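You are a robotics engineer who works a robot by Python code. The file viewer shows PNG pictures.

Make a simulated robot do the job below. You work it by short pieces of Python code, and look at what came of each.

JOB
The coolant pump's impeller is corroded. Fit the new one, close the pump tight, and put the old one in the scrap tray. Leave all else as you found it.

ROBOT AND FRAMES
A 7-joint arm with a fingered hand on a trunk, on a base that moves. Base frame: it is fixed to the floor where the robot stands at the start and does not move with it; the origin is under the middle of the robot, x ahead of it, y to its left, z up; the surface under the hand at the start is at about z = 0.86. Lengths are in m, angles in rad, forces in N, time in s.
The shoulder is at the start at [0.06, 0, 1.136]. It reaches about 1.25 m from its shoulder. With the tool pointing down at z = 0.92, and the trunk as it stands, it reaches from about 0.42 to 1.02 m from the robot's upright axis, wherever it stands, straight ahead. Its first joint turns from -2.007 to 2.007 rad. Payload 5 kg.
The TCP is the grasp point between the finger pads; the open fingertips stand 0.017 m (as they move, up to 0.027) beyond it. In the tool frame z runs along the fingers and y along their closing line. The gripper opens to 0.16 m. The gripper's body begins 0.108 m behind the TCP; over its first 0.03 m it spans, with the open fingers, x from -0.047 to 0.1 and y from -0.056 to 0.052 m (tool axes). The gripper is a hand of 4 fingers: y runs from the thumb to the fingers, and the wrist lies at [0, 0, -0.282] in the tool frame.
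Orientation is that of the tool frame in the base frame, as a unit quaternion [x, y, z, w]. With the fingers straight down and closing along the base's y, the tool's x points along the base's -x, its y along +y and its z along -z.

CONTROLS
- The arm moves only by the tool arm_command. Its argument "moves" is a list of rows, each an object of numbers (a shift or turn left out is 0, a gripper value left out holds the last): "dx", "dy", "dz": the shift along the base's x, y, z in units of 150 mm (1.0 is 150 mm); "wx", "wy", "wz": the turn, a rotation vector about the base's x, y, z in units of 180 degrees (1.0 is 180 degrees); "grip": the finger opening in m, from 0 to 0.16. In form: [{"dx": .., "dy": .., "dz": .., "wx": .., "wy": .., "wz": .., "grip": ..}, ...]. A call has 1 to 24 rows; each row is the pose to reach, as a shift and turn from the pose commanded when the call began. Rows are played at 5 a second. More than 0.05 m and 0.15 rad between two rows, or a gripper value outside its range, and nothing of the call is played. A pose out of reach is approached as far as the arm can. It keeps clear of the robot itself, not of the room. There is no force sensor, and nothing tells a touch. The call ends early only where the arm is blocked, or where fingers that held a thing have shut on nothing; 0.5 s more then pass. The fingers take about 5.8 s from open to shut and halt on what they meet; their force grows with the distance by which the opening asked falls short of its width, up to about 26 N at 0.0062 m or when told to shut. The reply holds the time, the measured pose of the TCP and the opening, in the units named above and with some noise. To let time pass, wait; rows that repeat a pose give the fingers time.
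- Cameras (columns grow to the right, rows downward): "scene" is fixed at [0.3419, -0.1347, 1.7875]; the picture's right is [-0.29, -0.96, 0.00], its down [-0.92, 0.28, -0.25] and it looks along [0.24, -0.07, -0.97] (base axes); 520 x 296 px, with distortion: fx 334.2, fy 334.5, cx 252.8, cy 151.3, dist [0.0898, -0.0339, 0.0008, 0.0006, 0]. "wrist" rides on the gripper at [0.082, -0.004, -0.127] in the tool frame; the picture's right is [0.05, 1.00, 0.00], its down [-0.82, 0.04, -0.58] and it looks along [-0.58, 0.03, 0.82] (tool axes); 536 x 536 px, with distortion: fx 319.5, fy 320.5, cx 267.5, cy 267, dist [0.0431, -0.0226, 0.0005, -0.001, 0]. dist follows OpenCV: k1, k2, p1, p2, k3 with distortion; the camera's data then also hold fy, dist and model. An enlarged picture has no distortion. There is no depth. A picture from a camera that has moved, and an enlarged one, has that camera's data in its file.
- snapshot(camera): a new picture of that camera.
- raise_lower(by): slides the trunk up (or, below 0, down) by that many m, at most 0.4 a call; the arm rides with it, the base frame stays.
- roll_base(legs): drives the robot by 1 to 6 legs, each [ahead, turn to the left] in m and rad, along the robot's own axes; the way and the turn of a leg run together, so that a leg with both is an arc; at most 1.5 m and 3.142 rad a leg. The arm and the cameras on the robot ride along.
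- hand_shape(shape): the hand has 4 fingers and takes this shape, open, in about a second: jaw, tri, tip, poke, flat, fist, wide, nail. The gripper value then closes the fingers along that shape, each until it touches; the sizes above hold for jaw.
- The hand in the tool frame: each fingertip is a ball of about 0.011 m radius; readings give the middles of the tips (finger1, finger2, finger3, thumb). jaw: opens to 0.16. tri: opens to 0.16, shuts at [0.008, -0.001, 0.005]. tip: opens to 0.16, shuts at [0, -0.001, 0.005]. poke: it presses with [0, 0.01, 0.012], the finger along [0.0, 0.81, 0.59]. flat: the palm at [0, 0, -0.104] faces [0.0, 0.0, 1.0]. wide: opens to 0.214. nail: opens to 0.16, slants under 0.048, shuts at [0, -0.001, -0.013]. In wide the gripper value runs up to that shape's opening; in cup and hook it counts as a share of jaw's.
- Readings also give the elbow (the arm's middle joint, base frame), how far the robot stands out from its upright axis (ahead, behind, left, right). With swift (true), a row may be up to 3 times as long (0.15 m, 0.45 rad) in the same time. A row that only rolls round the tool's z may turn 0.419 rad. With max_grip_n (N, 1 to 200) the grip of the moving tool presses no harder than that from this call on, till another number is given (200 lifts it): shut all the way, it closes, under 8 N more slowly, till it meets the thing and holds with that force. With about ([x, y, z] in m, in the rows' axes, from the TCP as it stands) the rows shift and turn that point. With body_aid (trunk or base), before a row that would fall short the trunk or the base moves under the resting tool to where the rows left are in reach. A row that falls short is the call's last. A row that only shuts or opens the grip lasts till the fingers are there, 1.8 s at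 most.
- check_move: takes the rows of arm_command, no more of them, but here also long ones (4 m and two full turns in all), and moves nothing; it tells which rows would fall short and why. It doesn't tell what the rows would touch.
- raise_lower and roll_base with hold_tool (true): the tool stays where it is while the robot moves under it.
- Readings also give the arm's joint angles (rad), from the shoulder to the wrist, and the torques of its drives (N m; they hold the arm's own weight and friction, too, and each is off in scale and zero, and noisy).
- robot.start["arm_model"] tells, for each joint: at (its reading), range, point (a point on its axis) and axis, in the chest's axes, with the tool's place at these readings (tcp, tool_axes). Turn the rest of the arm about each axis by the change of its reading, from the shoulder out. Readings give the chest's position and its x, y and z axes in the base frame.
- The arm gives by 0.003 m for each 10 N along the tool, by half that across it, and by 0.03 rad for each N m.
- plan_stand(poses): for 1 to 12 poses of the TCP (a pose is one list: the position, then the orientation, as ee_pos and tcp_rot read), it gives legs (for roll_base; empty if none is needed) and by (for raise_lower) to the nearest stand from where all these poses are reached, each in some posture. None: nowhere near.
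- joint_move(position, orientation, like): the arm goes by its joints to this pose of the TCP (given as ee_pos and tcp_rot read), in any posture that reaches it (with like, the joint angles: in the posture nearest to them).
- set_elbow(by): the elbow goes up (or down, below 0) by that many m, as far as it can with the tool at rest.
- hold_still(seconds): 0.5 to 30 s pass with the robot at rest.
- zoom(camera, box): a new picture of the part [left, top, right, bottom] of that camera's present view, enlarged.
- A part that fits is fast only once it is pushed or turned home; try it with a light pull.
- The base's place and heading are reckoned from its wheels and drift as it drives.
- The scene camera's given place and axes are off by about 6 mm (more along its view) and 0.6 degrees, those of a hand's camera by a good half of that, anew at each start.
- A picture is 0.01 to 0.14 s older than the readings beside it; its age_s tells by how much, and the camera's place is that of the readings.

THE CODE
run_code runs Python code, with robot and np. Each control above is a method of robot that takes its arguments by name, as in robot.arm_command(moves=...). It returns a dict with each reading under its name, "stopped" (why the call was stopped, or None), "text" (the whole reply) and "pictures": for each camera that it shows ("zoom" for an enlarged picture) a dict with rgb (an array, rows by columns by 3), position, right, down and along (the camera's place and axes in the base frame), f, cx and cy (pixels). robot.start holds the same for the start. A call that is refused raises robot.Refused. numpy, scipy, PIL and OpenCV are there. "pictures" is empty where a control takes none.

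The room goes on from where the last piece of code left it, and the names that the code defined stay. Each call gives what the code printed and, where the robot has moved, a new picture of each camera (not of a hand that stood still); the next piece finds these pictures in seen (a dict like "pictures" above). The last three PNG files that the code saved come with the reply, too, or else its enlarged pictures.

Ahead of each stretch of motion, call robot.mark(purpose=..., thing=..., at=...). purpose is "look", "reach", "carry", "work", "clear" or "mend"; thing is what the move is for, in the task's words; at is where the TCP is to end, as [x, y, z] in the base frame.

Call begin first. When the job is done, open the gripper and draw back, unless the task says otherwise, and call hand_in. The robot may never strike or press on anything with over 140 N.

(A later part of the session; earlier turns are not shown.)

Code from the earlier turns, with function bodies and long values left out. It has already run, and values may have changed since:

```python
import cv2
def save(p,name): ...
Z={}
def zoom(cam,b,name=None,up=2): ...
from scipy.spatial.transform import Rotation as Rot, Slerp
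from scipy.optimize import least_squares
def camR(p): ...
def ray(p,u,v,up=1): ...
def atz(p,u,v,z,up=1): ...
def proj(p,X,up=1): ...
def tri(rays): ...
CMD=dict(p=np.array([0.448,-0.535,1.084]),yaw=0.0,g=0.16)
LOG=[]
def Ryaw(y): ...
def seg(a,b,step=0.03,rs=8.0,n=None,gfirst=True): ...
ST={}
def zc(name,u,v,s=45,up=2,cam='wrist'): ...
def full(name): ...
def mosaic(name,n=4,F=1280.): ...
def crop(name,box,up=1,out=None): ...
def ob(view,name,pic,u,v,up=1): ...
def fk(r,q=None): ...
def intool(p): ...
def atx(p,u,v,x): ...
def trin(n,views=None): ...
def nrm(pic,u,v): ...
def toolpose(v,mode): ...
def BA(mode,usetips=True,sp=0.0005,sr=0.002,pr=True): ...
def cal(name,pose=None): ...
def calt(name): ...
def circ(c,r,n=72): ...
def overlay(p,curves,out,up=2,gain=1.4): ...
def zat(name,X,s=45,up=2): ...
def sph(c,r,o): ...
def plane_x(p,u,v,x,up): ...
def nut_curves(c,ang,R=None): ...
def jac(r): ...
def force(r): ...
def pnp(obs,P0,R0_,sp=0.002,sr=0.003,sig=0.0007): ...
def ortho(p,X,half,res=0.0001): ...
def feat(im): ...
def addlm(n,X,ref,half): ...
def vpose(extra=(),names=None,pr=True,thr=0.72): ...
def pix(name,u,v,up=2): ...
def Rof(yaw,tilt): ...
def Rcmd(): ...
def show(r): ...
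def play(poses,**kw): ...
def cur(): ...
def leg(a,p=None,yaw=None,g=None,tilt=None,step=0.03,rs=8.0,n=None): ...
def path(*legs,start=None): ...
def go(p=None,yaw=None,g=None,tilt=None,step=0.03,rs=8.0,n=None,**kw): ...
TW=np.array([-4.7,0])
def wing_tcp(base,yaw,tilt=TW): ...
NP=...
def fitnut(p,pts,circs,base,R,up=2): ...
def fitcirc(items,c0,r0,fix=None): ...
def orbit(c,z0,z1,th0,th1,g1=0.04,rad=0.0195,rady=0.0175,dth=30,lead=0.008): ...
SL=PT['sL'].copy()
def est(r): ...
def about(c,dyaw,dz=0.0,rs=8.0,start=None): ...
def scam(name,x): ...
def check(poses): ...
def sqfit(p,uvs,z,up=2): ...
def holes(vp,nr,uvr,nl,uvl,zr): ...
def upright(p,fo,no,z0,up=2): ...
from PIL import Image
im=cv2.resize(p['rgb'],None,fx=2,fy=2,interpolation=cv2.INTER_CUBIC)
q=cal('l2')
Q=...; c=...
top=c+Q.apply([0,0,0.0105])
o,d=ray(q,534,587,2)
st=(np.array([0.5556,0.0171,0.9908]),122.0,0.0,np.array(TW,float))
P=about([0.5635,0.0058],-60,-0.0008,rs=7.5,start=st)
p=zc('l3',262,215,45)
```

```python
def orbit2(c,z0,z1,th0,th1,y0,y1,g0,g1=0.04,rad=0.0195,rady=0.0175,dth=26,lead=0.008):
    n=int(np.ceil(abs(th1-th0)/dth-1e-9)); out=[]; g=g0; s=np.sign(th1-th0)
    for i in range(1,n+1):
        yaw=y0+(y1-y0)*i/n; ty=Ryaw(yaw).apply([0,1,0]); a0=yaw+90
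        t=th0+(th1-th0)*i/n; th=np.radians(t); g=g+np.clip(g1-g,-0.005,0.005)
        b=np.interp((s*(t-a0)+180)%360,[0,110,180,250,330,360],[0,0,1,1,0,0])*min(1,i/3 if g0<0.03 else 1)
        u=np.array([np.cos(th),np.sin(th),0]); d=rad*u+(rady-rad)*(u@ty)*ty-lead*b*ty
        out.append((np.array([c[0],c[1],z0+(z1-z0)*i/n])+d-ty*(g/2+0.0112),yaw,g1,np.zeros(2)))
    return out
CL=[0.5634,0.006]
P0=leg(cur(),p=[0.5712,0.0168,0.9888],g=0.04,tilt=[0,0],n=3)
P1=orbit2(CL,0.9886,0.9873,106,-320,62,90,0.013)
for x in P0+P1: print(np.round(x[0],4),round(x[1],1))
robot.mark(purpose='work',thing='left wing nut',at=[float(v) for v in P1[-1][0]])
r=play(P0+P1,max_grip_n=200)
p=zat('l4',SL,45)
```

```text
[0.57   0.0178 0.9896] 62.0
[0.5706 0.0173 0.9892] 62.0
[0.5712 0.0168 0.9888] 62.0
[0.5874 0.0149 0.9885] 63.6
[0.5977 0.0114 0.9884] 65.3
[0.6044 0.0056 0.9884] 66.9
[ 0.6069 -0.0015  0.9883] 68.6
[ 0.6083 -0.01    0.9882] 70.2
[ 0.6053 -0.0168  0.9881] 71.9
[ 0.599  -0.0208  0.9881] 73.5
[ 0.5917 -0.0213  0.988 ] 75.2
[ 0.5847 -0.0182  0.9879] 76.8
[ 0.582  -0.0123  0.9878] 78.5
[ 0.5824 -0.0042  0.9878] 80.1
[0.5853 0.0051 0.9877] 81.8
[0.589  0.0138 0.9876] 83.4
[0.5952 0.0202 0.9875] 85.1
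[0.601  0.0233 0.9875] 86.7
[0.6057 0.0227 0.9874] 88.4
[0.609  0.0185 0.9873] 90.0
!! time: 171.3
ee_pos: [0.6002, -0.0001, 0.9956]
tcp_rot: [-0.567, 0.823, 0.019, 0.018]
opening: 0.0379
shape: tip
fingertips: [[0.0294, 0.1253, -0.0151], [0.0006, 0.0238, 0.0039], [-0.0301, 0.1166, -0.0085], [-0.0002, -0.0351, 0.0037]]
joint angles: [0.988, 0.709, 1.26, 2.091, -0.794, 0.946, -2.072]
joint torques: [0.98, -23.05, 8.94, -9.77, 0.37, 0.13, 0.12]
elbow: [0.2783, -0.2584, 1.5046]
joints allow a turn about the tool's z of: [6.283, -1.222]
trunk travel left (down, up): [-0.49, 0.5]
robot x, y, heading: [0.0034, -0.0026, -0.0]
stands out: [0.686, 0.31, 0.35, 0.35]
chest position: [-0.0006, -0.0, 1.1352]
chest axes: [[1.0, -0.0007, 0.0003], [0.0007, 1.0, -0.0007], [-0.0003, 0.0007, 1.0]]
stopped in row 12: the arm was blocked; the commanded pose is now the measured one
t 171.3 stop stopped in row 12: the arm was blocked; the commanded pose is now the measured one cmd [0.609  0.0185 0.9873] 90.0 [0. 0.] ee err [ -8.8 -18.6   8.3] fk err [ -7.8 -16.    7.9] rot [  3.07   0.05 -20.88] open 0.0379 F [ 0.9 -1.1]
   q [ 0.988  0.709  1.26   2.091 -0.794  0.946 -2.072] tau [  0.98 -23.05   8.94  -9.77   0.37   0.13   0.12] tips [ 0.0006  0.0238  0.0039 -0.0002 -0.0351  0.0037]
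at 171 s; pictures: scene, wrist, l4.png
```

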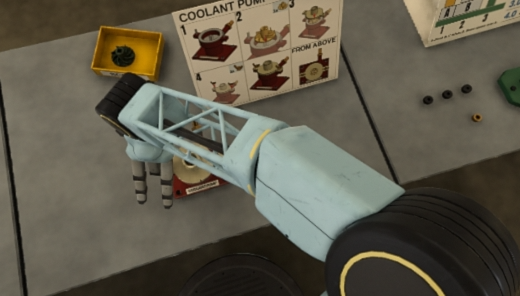

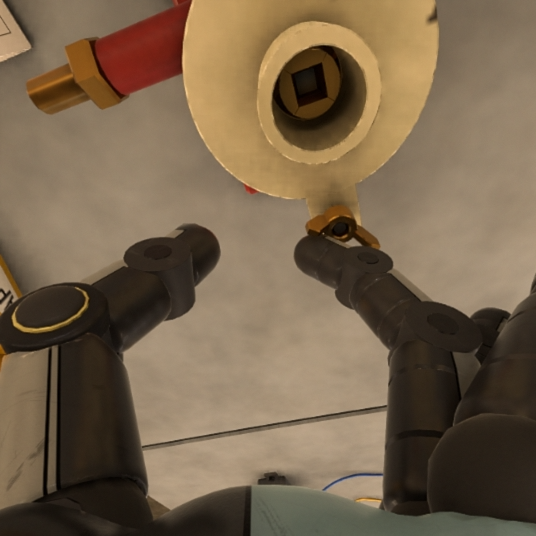

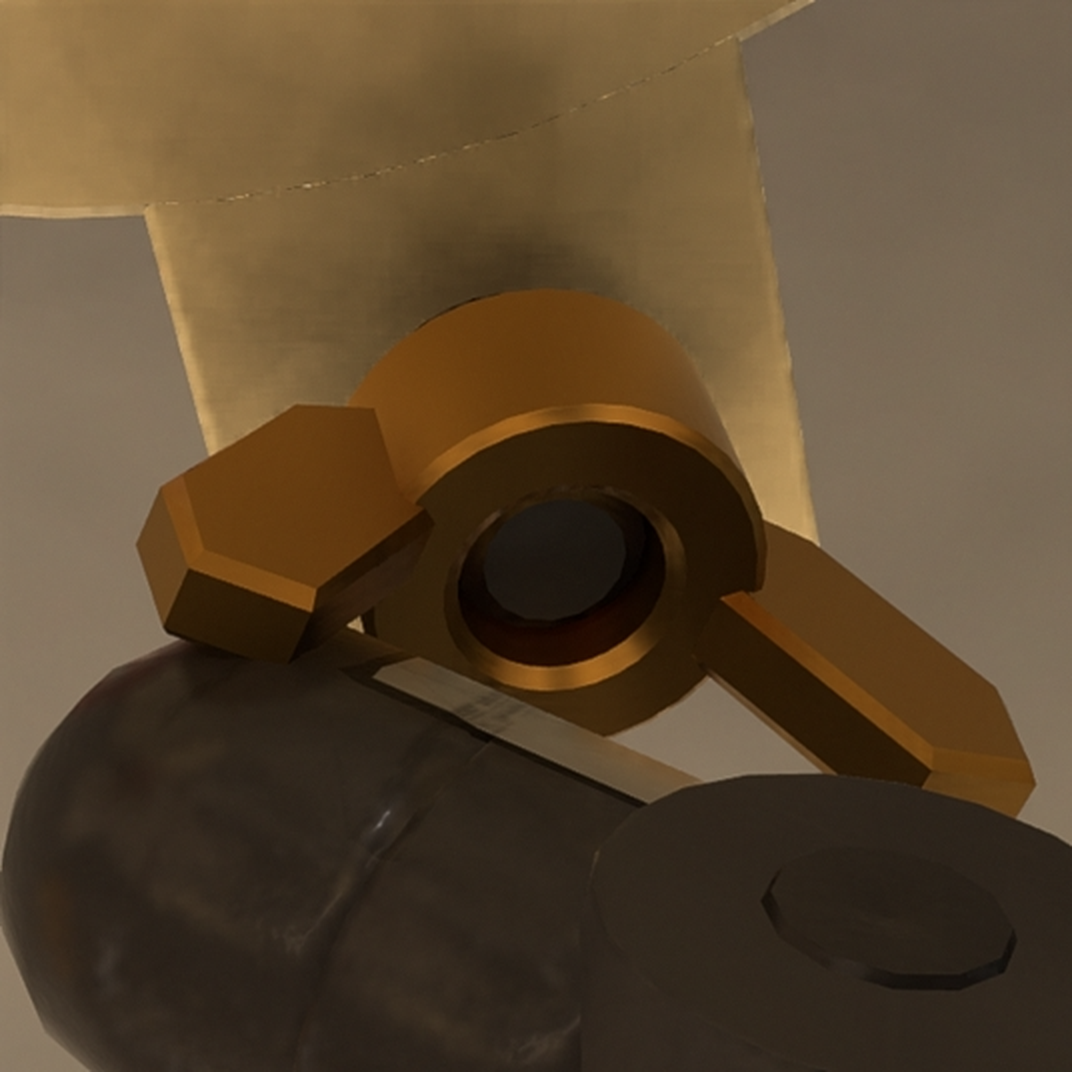

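```python
r=LOG[-1][1]
Rm=Rot.from_quat(r['tcp_rot'])
s=least_squares(lambda x:(Rof(x[0],x[1:])*Rm.inv()).as_rotvec(),[70,0,0]); print(s.x)
CMD.update(p=np.array(r['ee_pos']),yaw=float(s.x[0]),tilt=s.x[1:].copy(),g=0.04)
for n,uv in (('l2',(534,587)),('l3',(552,587)),('l4',(555,560))):
    print(n,atz(cal(n),*uv,0.9763,2),atz(cal(n),*uv,0.981,2))
for c,r in LOG:
    if 18<r['time']<76: print(r['time'],np.round(c['p'],4),round(c['yaw'],1),c['g'],np.round(1e3*(np.array(r['ee_pos'])-c['p']),1),r['fingertips'],r['stopped'])
```

```text
[69.1292 -0.6229 -2.9349]
l2 [0.5632 0.0075 0.9763] [0.5648 0.0058 0.981 ]
l3 [0.5644 0.0072 0.9763] [0.5637 0.0049 0.981 ]
l4 [0.5629 0.0076 0.9763] [0.5632 0.0045 0.981 ]
18.9 [ 0.5622 -0.1216  0.9828] -45.0 0.0155 [0.1 0.  0.5] [[0.0292, 0.1218, -0.0124], [0.0001, 0.0183, 0.0061], [-0.03, 0.1252, -0.0154], [0.0004, -0.0214, 0.0041]] None
20.7 [ 0.5622 -0.1216  0.9828] 90.0 0.0155 [0.5 0.1 1.1] [[0.0292, 0.1218, -0.0124], [0.0001, 0.0183, 0.0061], [-0.03, 0.1252, -0.0154], [-0.0001, -0.02, 0.0042]] None
23.6 [ 0.5725 -0.1216  0.9863] 90.0 0.04 [-1.2  0.1 -1. ] [[0.0292, 0.1218, -0.0124], [0.0004, 0.0366, 0.0081], [-0.03, 0.1252, -0.0154], [0.0004, -0.0336, 0.0037]] None
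26.1 [ 0.6123 -0.1286  0.9868] 90.0 0.04 [ 1.   0.3 -0.6] [[0.0292, 0.1218, -0.0124], [0.0, 0.0287, 0.0061], [-0.03, 0.1252, -0.0154], [0.0004, -0.0336, 0.0037]] None
28.0 [ 0.5752 -0.1108  0.9865] 90.0 0.04 [ 1.7  0.6 -0.2] [[0.0292, 0.1218, -0.0124], [0.0007, 0.0352, 0.0067], [-0.03, 0.1252, -0.0154], [0.0004, -0.0336, 0.0037]] None
33.3 [ 0.5782 -0.1117  0.9895] 90.0 0.04 [ 0.1  0.7 -1.8] [[0.0292, 0.1218, -0.0124], [-0.0003, 0.0304, 0.0065], [-0.03, 0.1252, -0.0154], [0.0004, -0.0336, 0.0037]] None
34.3 [ 0.581  -0.1355  0.9895] 90.0 0.04 [-0.2  0.3 -0.6] [[0.0292, 0.1218, -0.0124], [-0.0003, 0.0304, 0.0065], [-0.03, 0.1252, -0.0154], [0.0004, -0.0336, 0.0037]] None
36.0 [ 0.5566 -0.1077  0.9894] 114.1 0.018 [ 1.6  0.  -0.1] [[0.0292, 0.1218, -0.0124], [-0.0003, 0.0175, 0.006], [-0.03, 0.1204, -0.0121], [0.0004, -0.0209, 0.0047]] None
38.1 [ 0.5544 -0.1066  0.9894] 114.1 0.0 [ 2.3 -1.6 -0.8] [[0.0296, 0.1132, -0.0067], [-0.0006, 0.0084, 0.0063], [-0.0291, 0.1092, -0.002], [-0.0006, -0.012, 0.0031]] None
38.9 [ 0.5544 -0.1066  0.9944] 114.1 0.0 [ 2.5  0.  -0.2] [[0.0295, 0.0969, 0.0034], [-0.0006, 0.0084, 0.0063], [-0.0303, 0.1022, 0.0021], [-0.0006, -0.012, 0.0031]] None
42.2 [ 0.6016 -0.2265  0.885 ] 62.0 0.0 [ 1.4 -0.6 -0.2] [[0.03, 0.094, 0.0047], [-0.0006, 0.0084, 0.0063], [-0.0303, 0.1022, 0.0021], [-0.0006, -0.012, 0.0031]] None
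44.5 [ 0.6016 -0.2265  0.925 ] 62.0 0.024 [0.2 0.7 0.6] [[0.0297, 0.1219, -0.012], [0.0003, 0.0222, 0.0063], [-0.0296, 0.123, -0.0133], [-0.0006, -0.025, 0.0044]] None
48.3 [0.563  0.0048 1.018 ] -64.0 0.024 [ 0.3  0.4 -0.3] [[0.0297, 0.1219, -0.012], [0.0003, 0.0222, 0.0063], [-0.0296, 0.123, -0.0133], [-0.0006, -0.025, 0.0044]] None
49.2 [0.5632 0.0052 0.9838] -64.0 0.024 [2.  0.7 0.1] [[0.0297, 0.1219, -0.012], [0.0003, 0.0222, 0.0063], [-0.0296, 0.123, -0.0133], [-0.0006, -0.025, 0.0044]] None
52.0 [0.5632 0.0052 0.9838] 90.0 0.0155 [0.4 0.4 0.1] [[0.03, 0.1177, -0.0097], [-0.0002, 0.0179, 0.0066], [-0.0299, 0.1183, -0.0081], [0.0002, -0.0205, 0.0038]] None
56.1 [0.612  0.0055 0.987 ] 90.0 0.04 [-0.2 -1.8 -1.3] [[0.03, 0.1241, -0.0145], [0.0002, 0.0259, 0.0048], [-0.0299, 0.1228, -0.014], [-0.0001, -0.033, 0.0033]] None
60.0 [0.5793 0.0154 0.989 ] 90.0 0.04 [ 1.3  1.5 -0.6] [[0.03, 0.1241, -0.0145], [-0.0006, 0.034, 0.007], [-0.0299, 0.1228, -0.014], [-0.0001, -0.033, 0.0033]] None
63.2 [0.584  0.0157 0.9878] 90.0 0.04 [0.9 0.5 0.6] [[0.03, 0.1241, -0.0145], [0.0, 0.0329, 0.0069], [-0.0299, 0.1228, -0.014], [-0.0001, -0.033, 0.0033]] None
66.7 [0.5803 0.0172 0.9888] 90.0 0.04 [1.  0.2 1.9] [[0.03, 0.1241, -0.0145], [0.0, 0.0329, 0.0069], [-0.0299, 0.1228, -0.014], [-0.0001, -0.033, 0.0033]] None
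68.2 [ 0.5836 -0.007   0.9892] 90.0 0.04 [-0.9 -1.2 -1.2] [[0.03, 0.1241, -0.0145], [0.0003, 0.0321, 0.0073], [-0.0299, 0.1228, -0.014], [-0.0001, -0.033, 0.0033]] None
70.0 [0.5636 0.0213 0.9892] 86.0 0.016 [-0.7 -1.7  0.3] [[0.0307, 0.1044, 0.0], [-0.0005, 0.009, 0.002], [-0.0301, 0.1135, -0.0065], [0.0003, -0.0137, 0.0006]] None
71.4 [0.5646 0.024  0.9886] 86.0 0.021 [-0.5 -0.4 -1. ] [[0.0296, 0.1059, -0.0007], [0.0007, 0.0114, 0.002], [-0.0301, 0.1135, -0.0065], [0.0001, -0.0151, 0.001]] None
72.7 [0.5644 0.0228 0.9886] 86.0 0.026 [-0.2  0.8 -1.2] [[0.03, 0.1202, -0.0098], [0.0, 0.023, 0.0061], [-0.0296, 0.1227, -0.0132], [-0.0007, -0.0246, 0.004]] None
74.6 [0.5644 0.0216 0.9889] 86.0 0.0 [-0.4 -0.  -1.2] [[0.0297, 0.1115, -0.0031], [0.0, 0.0105, 0.0064], [-0.0293, 0.11, -0.0025], [0.0002, -0.0117, 0.0035]] None
at 171 s; pictures: none, as the robot has not moved
```

```python
p=zc('l5',360,255,80)
im=cv2.resize(p['rgb'],None,fx=2,fy=2,interpolation=cv2.INTER_CUBIC); Image.fromarray((255*(im/255.)**(1/1.8)).astype(np.uint8)).save('l5.png')
p=zc('l6',165,160,45,cam='scene')
q=cal('l4')
c,Q=fitnut(q,{'n_out':(177,598),'n_in':(302,636),'f_in':(905,808),'n_root':(420,547),'f_root':(708,628)},
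 {(0.0105,0.0048):[(445,600),(465,655),(505,683),(550,691),(600,679),(650,645),(686,575),(665,520),(580,484)]},np.array([0.5634,0.0062,0.969]),Rot.from_euler('z',143,degrees=True))
def tool_at(name,u,v,x,up=1):
    o,d=ray(cal(name,(np.zeros(3),np.eye(3))),u,v,up); return o+d*(x-o[0])/d[0]
full('w1')
print('now DIP',tool_at('w1',372,258,0.012),'PIP',tool_at('w1',440,325,0.013))
print('pinch DIP',tool_at('w0',336,254,0.012),'PIP',tool_at('w0',406,316,0.013))
print([ (k,ST[k][0]['g']) for k in ('MA','MB','MC','MG','MH','MJ')])
Image.fromarray(np.hstack([Z['MJ']['rgb'],Z['MG']['rgb']])).save('cmp.png')
```

```text
nut base [0.5631 0.0061 0.9706] axis [ 0.0041 -0.0093  0.9999] wing deg 144.8 rms 1.29
now DIP [ 0.012   0.0441 -0.0139] PIP [ 0.013   0.0549 -0.053 ]
pinch DIP [ 0.012   0.0293 -0.012 ] PIP [ 0.013   0.0453 -0.0495]
[('MA', 0.07), ('MB', 0.05), ('MC', 0.032), ('MG', 0.0155), ('MH', 0.024), ('MJ', 0.04)]
at 171 s; pictures: l5.png, l6.png
```

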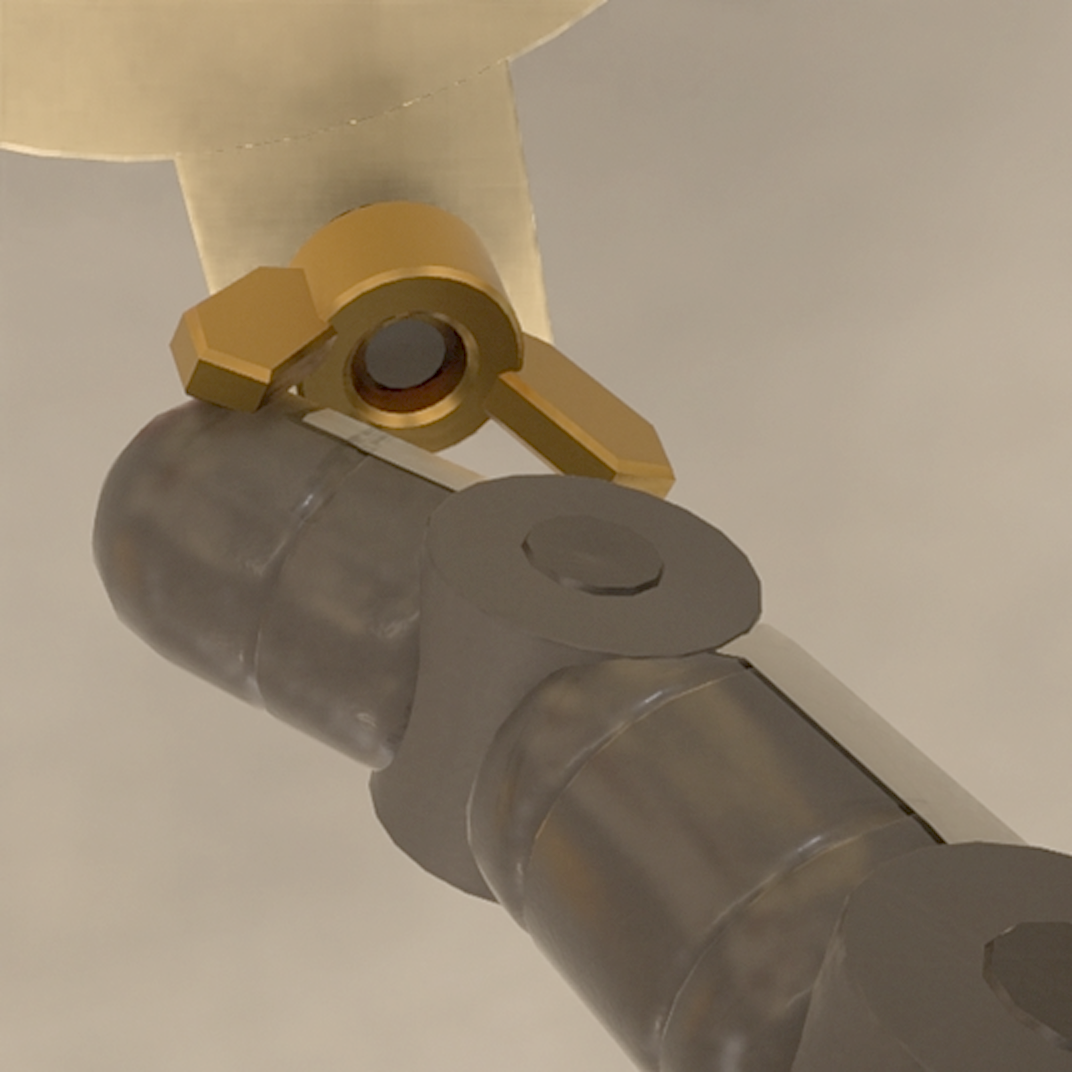

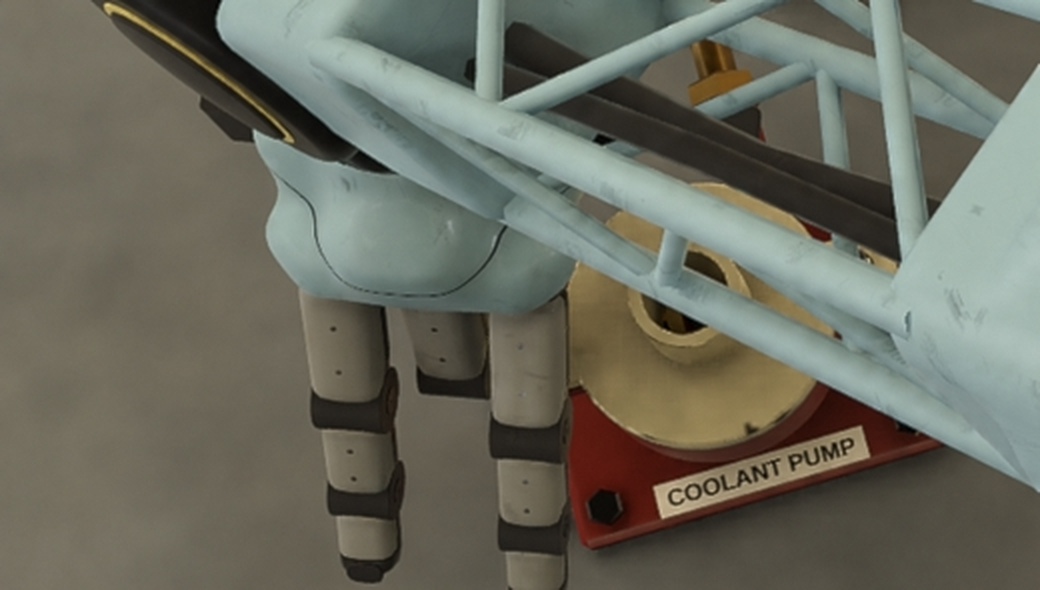

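```python
Image.fromarray(np.hstack([Z['MJ']['rgb'],Z['MC']['rgb']])).resize((2144,1072)).save('cmp.png')
print(ST['MJ'][1]['fingertips'],ST['MC'][1]['fingertips'])
```

```text
[[0.0298, 0.1246, -0.0151], [0.0001, 0.0305, 0.0055], [-0.0303, 0.125, -0.0159], [0.0003, -0.0324, 0.0047]] [[0.0304, 0.1247, -0.0153], [0.0001, 0.0268, 0.0062], [-0.0296, 0.1253, -0.0151], [0.0001, -0.0274, 0.0041]]
at 171 s; pictures: none, as the robot has not moved
```

View /tmp/cmp.png

```text
The path /tmp/cmp.png does not exist. Please provide a valid path.
```

```python
import os; print(os.getcwd())
Image.fromarray(np.vstack([Z['MJ']['rgb'][200:380,270:520],Z['w1']['rgb'][200:380,270:520]])).resize((1000,1440),Image.BICUBIC).point(lambda v:255*(v/255)**0.55).save('cmp2.png')
```

```text
/workdir/runs/start0
at 171 s; pictures: cmp2.png
```

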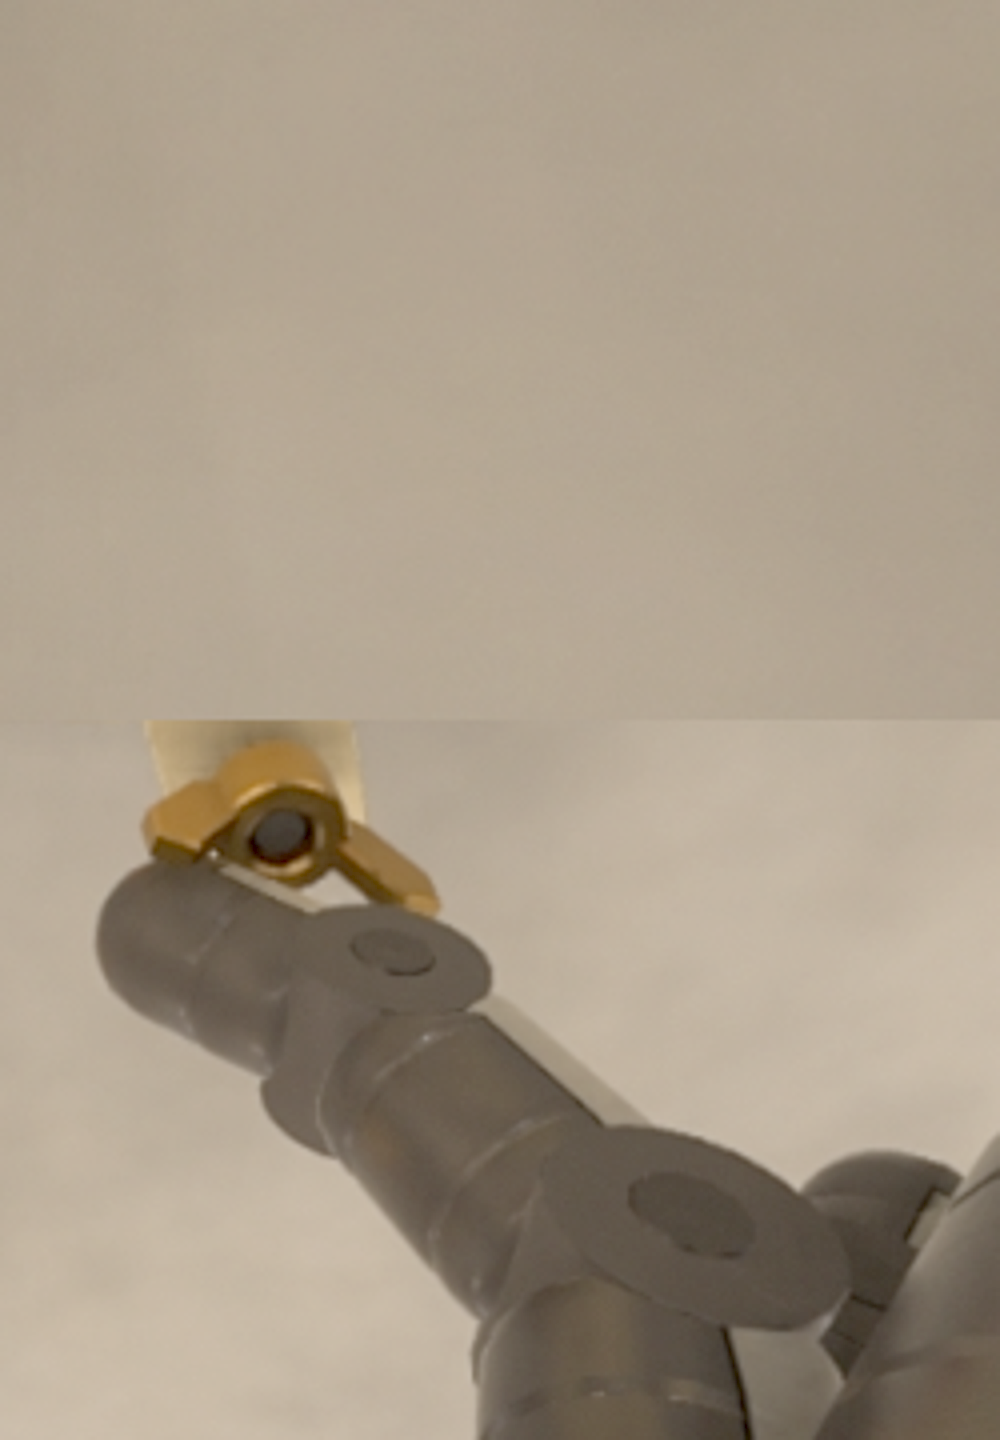

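```python
fulls=[k for k in Z if k in ST and abs(Z[k]['f']-319.5)<1]; print([(k,ST[k][0]['g'],ST[k][1]['fingertips'][1]) for k in fulls])
print([ (r['time'],list(r['pictures'].keys())) for c,r in LOG[8:16]])
wp=np.array([(6.7,10.5),(13.2,20.8),(18.3,19.6),(19.5,14),(11.5,3),(8.2,2)])*1e-3
from matplotlib.path import Path as MP
```

```text
[('A', 0.07, [0.0004, 0.0451, 0.0063]), ('KB1', 0.056, [-0.0003, 0.0374, 0.0061]), ('TR', 0.038, [0.0, 0.0289, 0.0066]), ('w0', 0.0, [0.0002, 0.0088, 0.0065]), ('w1', 0.04, [0.0006, 0.0238, 0.0039])]
[(20.7, []), (23.6, []), (26.1, []), (28.0, []), (33.3, []), (34.3, []), (36.0, []), (38.1, [])]
Traceback (most recent call last):
  File "code107", line 4, in <module>
    from matplotlib.path import Path as MP
ModuleNotFoundError: No module named 'matplotlib'
at 171 s; pictures: none, as the robot has not moved
```

```python
Image.fromarray(np.vstack([Z['TR']['rgb'][200:380,270:520],Z['A']['rgb'][200:380,270:520]])).resize((1000,1440),Image.BICUBIC).point(lambda v:255*(v/255)**0.55).save('cmp2.png')
```

```text
at 171 s; pictures: cmp2.png
```

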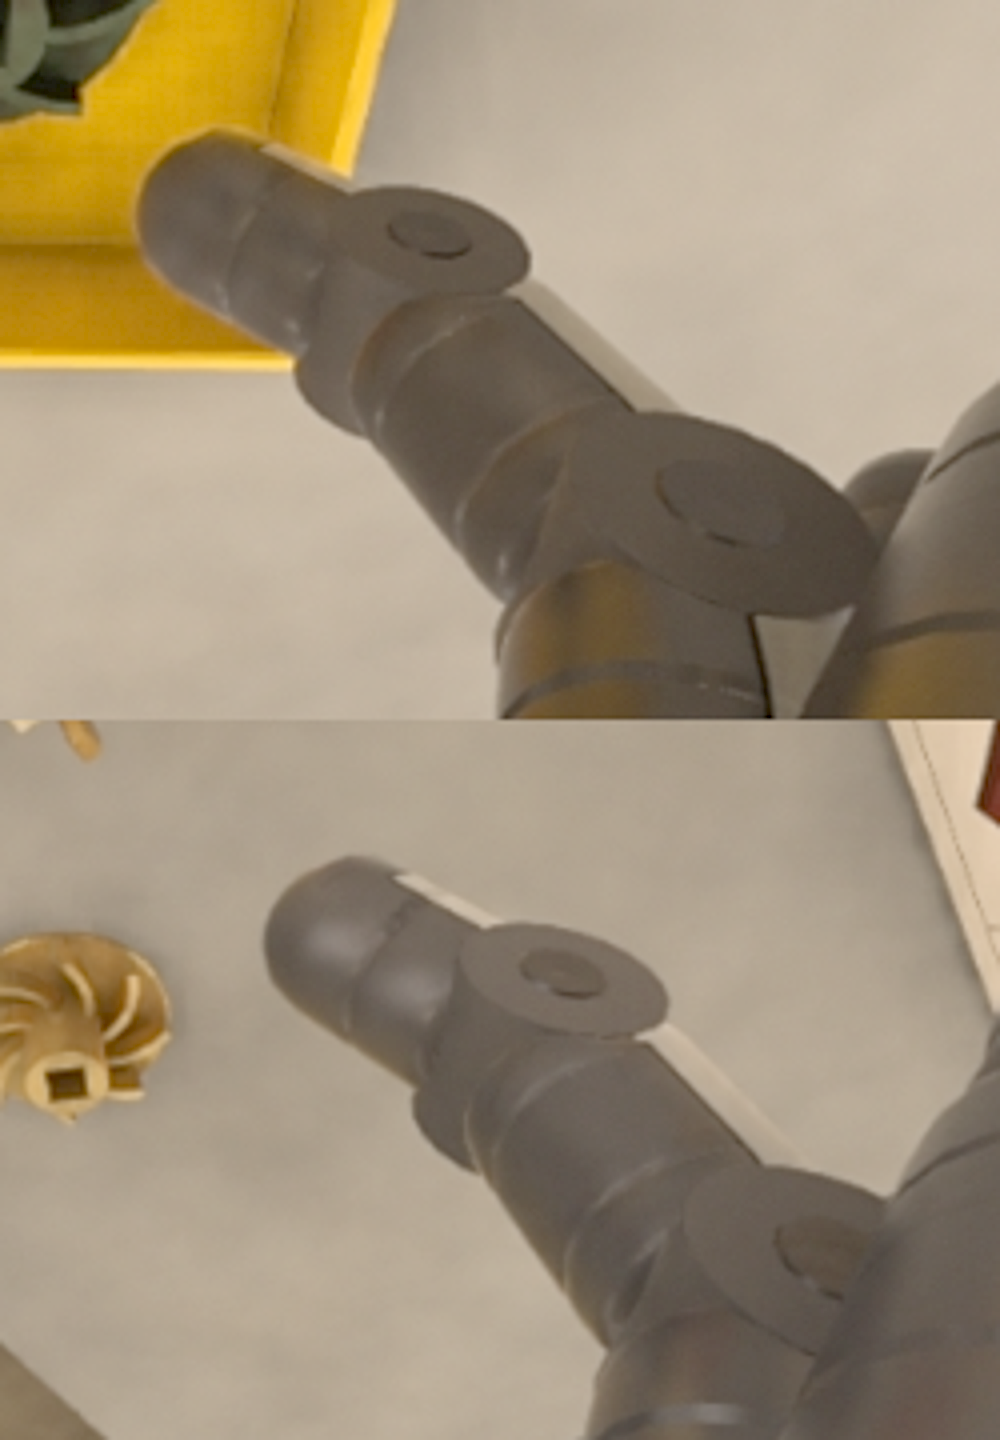

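```python
for n,a,b,o in (('TR',(428,238),(720,510),0),('A',(563,978),(855,1268),720),('w1',(392,957),(690,1225),720)):
    f=lambda uv,x: tool_at(n,270+(uv[0]+.5)/4-.5,200+(uv[1]-o+.5)/4-.5,x)
    print(n,'tip',ST[n][1]['fingertips'][1],'DIP',f(a,0.012),'PIP',f(b,0.0135))
wp=np.array([(6.7,10.5),(13.2,20.8),(18.3,19.6),(19.5,14),(11.5,3),(8.2,2)])
G=np.array([(x,z) for x in np.arange(6,20,.25) for z in np.arange(2,21.1,.25) if cv2.pointPolygonTest(wp.astype(np.float32),(float(x),float(z)),False)>=0])
def segd(P,a,b):
    t=np.clip((P-a)@(b-a)/((b-a)@(b-a)),0,1); return np.linalg.norm(P-a-t[:,None]*(b-a),axis=1).min()
def clear(tip,w,dip=(19.5,19.5),pip=(10,39)):
    P=np.c_[G[:,0]*np.cos(np.radians(w)),G[:,0]*np.sin(np.radians(w)),G[:,1]]
    D=tip+[-dip[0],0,dip[1]]; E=D+[-pip[0],0,pip[1]]
    return min(segd(P,tip,D)-11,segd(P,D,E)-12)-2.0
for h in (10,12,14,16,18):
  for rad in (16,17.5,19.5,21):
    out=[]
    for th in (75,60,45,30,15,0,-15,-30,-45):
        tip=np.array([rad*np.cos(np.radians(th)),rad*np.sin(np.radians(th)),h])
        w=th
        while clear(tip,w)<0: w-=1
        out.append((th-w,round(clear(tip,w+180),1)))
    print(h,rad,out)
```

```text
TR tip [0.0, 0.0289, 0.0066] DIP [ 0.012   0.0459 -0.0146] PIP [ 0.0135  0.0572 -0.0542]
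A tip [0.0004, 0.0451, 0.0063] DIP [ 0.012   0.059  -0.0173] PIP [ 0.0135  0.0659 -0.0577]
w1 tip [0.0006, 0.0238, 0.0039] DIP [ 0.012   0.042  -0.0147] PIP [ 0.0135  0.055  -0.0538]
10 16 [(55, np.float64(6.1)), (55, np.float64(3.5)), (58, np.float64(-1.0)), (65, np.float64(-3.8)), (78, np.float64(-2.3)), (101, np.float64(-1.6)), (174, np.float64(-11.3)), (150, np.float64(-5.0)), (129, np.float64(-0.8))]
10 17.5 [(48, np.float64(8.2)), (48, np.float64(6.1)), (50, np.float64(1.5)), (58, np.float64(-2.3)), (70, np.float64(-2.1)), (90, np.float64(0.0)), (158, np.float64(-7.2)), (141, np.float64(-2.7)), (122, np.float64(1.3))]
10 19.5 [(42, np.float64(10.6)), (42, np.float64(8.9)), (42, np.float64(4.5)), (49, np.float64(0.3)), (62, np.float64(-1.0)), (80, np.float64(1.7)), (136, np.float64(-2.6)), (129, np.float64(0.3)), (113, np.float64(4.0))]
10 21 [(39, np.float64(12.3)), (39, np.float64(10.6)), (39, np.float64(6.3)), (44, np.float64(2.2)), (56, np.float64(0.3)), (74, np.float64(2.3)), (121, np.float64(0.5)), (121, np.float64(2.5)), (107, np.float64(5.9))]
12 16 [(55, np.float64(6.7)), (55, np.float64(4.4)), (57, np.float64(0.5)), (62, np.float64(-1.8)), (71, np.float64(-0.9)), (87, np.float64(0.5)), (153, np.float64(-6.7)), (138, np.float64(-2.9)), (120, np.float64(0.6))]
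12 17.5 [(48, np.float64(8.7)), (48, np.float64(7.0)), (49, np.float64(2.8)), (55, np.float64(-0.4)), (65, np.float64(-0.5)), (80, np.float64(1.7)), (133, np.float64(-2.6)), (130, np.float64(-0.8)), (113, np.float64(2.7))]
12 19.5 [(42, np.float64(11.1)), (42, np.float64(9.7)), (42, np.float64(5.5)), (48, np.float64(1.7)), (58, np.float64(0.6)), (73, np.float64(3.1)), (109, np.float64(2.0)), (118, np.float64(2.4)), (105, np.float64(5.3))]
12 21 [(39, np.float64(12.8)), (39, np.float64(11.3)), (39, np.float64(7.3)), (43, np.float64(3.5)), (53, np.float64(1.8)), (68, np.float64(3.6)), (98, np.float64(4.2)), (110, np.float64(4.5)), (98, np.float64(7.4))]
14 16 [(55, np.float64(7.3)), (55, np.float64(5.2)), (56, np.float64(2.2)), (59, np.float64(0.2)), (66, np.float64(0.5)), (78, np.float64(2.1)), (104, np.float64(1.3)), (119, np.float64(0.3)), (110, np.float64(2.2))]
14 17.5 [(48, np.float64(9.3)), (48, np.float64(7.8)), (49, np.float64(4.2)), (53, np.float64(1.4)), (61, np.float64(1.2)), (73, np.float64(3.2)), (95, np.float64(3.2)), (110, np.float64(2.6)), (103, np.float64(4.4))]
14 19.5 [(42, np.float64(11.7)), (42, np.float64(10.5)), (42, np.float64(6.7)), (47, np.float64(3.3)), (55, np.float64(2.3)), (67, np.float64(4.4)), (86, np.float64(5.4)), (100, np.float64(5.4)), (94, np.float64(7.1))]
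14 21 [(39, np.float64(13.3)), (39, np.float64(12.1)), (39, np.float64(8.3)), (42, np.float64(4.9)), (51, np.float64(3.3)), (63, np.float64(4.9)), (81, np.float64(6.8)), (93, np.float64(7.3)), (88, np.float64(9.0))]
16 16 [(55, np.float64(8.1)), (55, np.float64(6.0)), (55, np.float64(3.5)), (57, np.float64(1.9)), (62, np.float64(2.0)), (71, np.float64(3.5)), (88, np.float64(3.8)), (104, np.float64(3.0)), (101, np.float64(3.8))]
16 17.5 [(48, np.float64(10.0)), (48, np.float64(8.6)), (49, np.float64(5.6)), (52, np.float64(3.2)), (57, np.float64(3.0)), (67, np.float64(4.6)), (82, np.float64(5.4)), (96, np.float64(5.1)), (95, np.float64(5.8))]
16 19.5 [(42, np.float64(12.3)), (42, np.float64(11.3)), (42, np.float64(8.0)), (46, np.float64(4.9)), (52, np.float64(4.0)), (62, np.float64(5.8)), (76, np.float64(7.2)), (88, np.float64(7.5)), (86, np.float64(8.5))]
16 21 [(39, np.float64(13.9)), (39, np.float64(12.9)), (39, np.float64(9.5)), (42, np.float64(6.3)), (49, np.float64(5.0)), (59, np.float64(6.4)), (72, np.float64(8.5)), (82, np.float64(9.3)), (80, np.float64(10.5))]
18 16 [(54, np.float64(8.9)), (54, np.float64(7.1)), (54, np.float64(4.9)), (55, np.float64(3.5)), (59, np.float64(3.5)), (66, np.float64(4.9)), (77, np.float64(5.8)), (90, np.float64(5.4)), (92, np.float64(5.5))]
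18 17.5 [(48, np.float64(10.7)), (48, np.float64(9.4)), (49, np.float64(6.8)), (50, np.float64(5.1)), (55, np.float64(4.6)), (62, np.float64(5.9)), (73, np.float64(7.0)), (84, np.float64(7.2)), (85, np.float64(7.6))]
18 19.5 [(42, np.float64(12.9)), (42, np.float64(12.1)), (42, np.float64(9.4)), (45, np.float64(6.6)), (50, np.float64(5.8)), (58, np.float64(7.2)), (68, np.float64(8.7)), (77, np.float64(9.4)), (77, np.float64(10.1))]
18 21 [(39, np.float64(14.5)), (39, np.float64(13.8)), (39, np.float64(10.8)), (41, np.float64(7.9)), (46, np.float64(6.7)), (54, np.float64(7.9)), (64, np.float64(10.0)), (72, np.float64(11.0)), (72, np.float64(11.9))]
at 171 s; pictures: none, as the robot has not moved
```

```python
def opose(c,z,t,yaw,s=-1,g=0.04,g1=0.04,lead=0.008):
    ty=Ryaw(yaw).apply([0,1,0]); a0=yaw+90; th=np.radians(t)
    ph=(s*(t-a0)+180)%360   # 0 = finger on the thumb's side of the stud
    b=np.interp(ph,[0,110,180,250,330,360],[0,0,1,1,0,0])
    k=np.interp(ph,[0,40,90,270,320,360],[1,1,0,0,1,1])
    u=np.array([np.cos(th),np.sin(th),0]); a=u@ty
    d=(0.0195+0.0017*k)*u-0.002*max(a,0)*ty-lead*b*ty
    return (np.array([c[0],c[1],z+0.003*k])+d-ty*(g/2+0.0112),yaw,g1,np.zeros(2))
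def orbit3(c,z0,z1,th0,th1,y0,y1,dth=24):
    n=int(np.ceil(abs(th1-th0)/dth-1e-9))
    return [opose(c,z0+(z1-z0)*i/n,th0+(th1-th0)*i/n,y0+(y1-y0)*i/n,np.sign(th1-th0)) for i in range(1,n+1)]
CL=[0.5630,0.0058]
t=opose(CL,0.9885,-5,71)
robot.mark(purpose='work',thing='left wing nut',at=[float(v) for v in t[0]])
r=go(p=t[0],yaw=71,g=0.04,tilt=[0,0],n=3)
p=zat('l4',SL,45)
```

```text
t 172.4 stop None cmd [ 0.6136 -0.0062  0.9915] 71.0 [0. 0.] ee err [ 2.1  4.7 -0.9] fk err [ 2.5  5.7 -0.2] rot [-0.   -0.36  0.85] open 0.0405 F [0.7 0.2]
   q [ 0.932  0.716  1.22   2.056 -0.836  0.983 -2.089] tau [ -0.33 -26.43  10.12  -9.54   0.12   0.33   0.02] tips [ 0.0002  0.0306  0.0067 -0.0002 -0.0328  0.0036]
at 172 s; pictures: scene, wrist, l4.png
```

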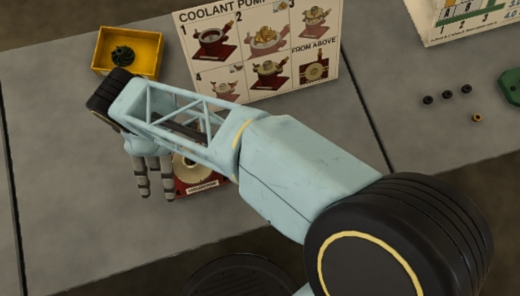

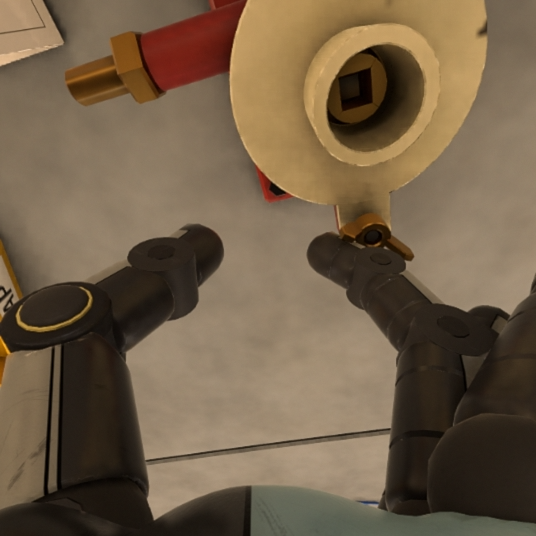

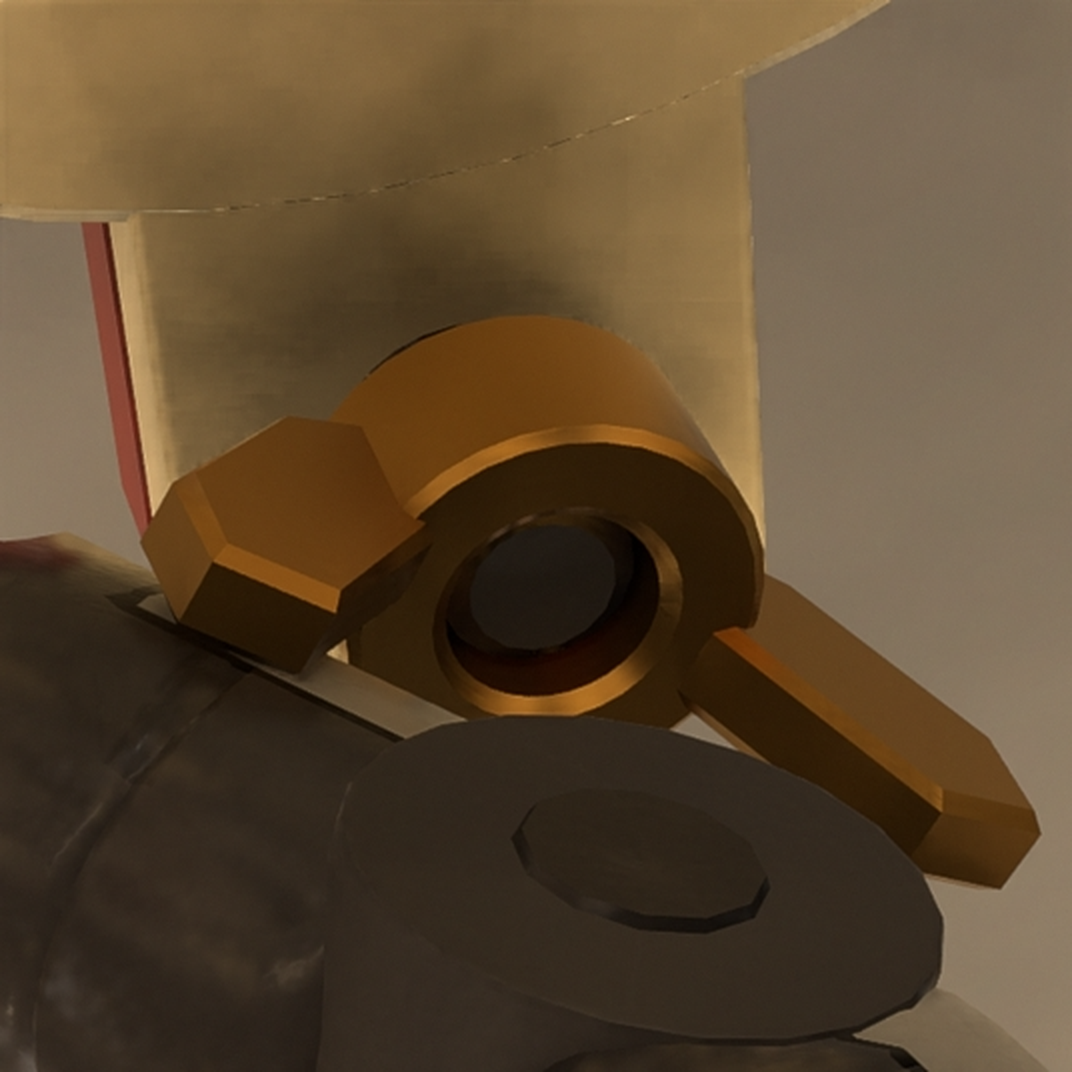

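```python
q=cal('l4')
c,Q=fitnut(q,{'n_out':(195,592),'n_in':(316,640),'f_in':(925,843),'f_out':(1022,860),'n_root':(412,565),'f_root':(697,663)},
 {(0.0105,0.0048):[(433,635),(450,685),(490,711),(535,717),(590,705),(645,667),(683,600),(660,543),(580,507)]},np.array([0.5634,0.0062,0.969]),Rot.from_euler('z',143,degrees=True))
c,Q=fitnut(q,{'n_out':(195,592),'n_in':(316,640),'f_in':(925,843),'f_out':(1022,860)},{},np.array([0.5634,0.0062,0.969]),Rot.from_euler('z',143,degrees=True))
c,a=upright(q,(1022,860),(195,592),0.969)
r=LOG[-1][1]; P,R=est(r); tip=P+R@np.array(r['fingertips'][1]); d=tip-c; print(d,np.hypot(*d[:2]),np.degrees(np.arctan2(d[1],d[0])))
dl=Rot.from_euler('z',90-71.85,degrees=True).apply(d)*1e3; print('gap lead',clear(dl,a-180+90-71.85,dip=(17,21)),'trail',clear(dl,a+90-71.85,dip=(17,21)))
print(r['text'])
```

```text
nut base [0.5641 0.0069 0.971 ] axis [-0.0063 -0.0194  0.9998] wing deg 145.4 rms 1.07
nut base [0.5636 0.008  0.9696] axis [ 0.0054 -0.0273  0.9996] wing deg 145.9 rms 0.86
upright nut base [0.5637 0.0075 0.9695] 145.5
[0.023  0.0008 0.0145] 0.02303518418763696 1.9013683705874491
gap lead -1.0030705602450851 trail 9.149109139910038
time: 172.4
ee_pos: [0.6157, -0.0015, 0.9906]
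tcp_rot: [-0.586, 0.81, -0.002, 0.003]
opening: 0.0405
shape: tip
fingertips: [[0.0294, 0.1253, -0.0151], [0.0002, 0.0306, 0.0067], [-0.0301, 0.1163, -0.0064], [-0.0002, -0.0328, 0.0036]]
joint angles: [0.932, 0.716, 1.22, 2.056, -0.836, 0.983, -2.089]
joint torques: [-0.33, -26.43, 10.12, -9.54, 0.12, 0.33, 0.02]
elbow: [0.2921, -0.2495, 1.5034]
joints allow a turn about the tool's z of: [6.283, -1.222]
trunk travel left (down, up): [-0.49, 0.5]
robot x, y, heading: [0.0037, -0.0026, 0.003]
stands out: [0.701, 0.31, 0.35, 0.35]
chest position: [0.0001, -0.0, 1.1359]
chest axes: [[1.0, 0.0036, -0.0001], [-0.0036, 1.0, 0.0001], [0.0001, -0.0001, 1.0]]
at 172 s; pictures: none, as the robot has not moved
```

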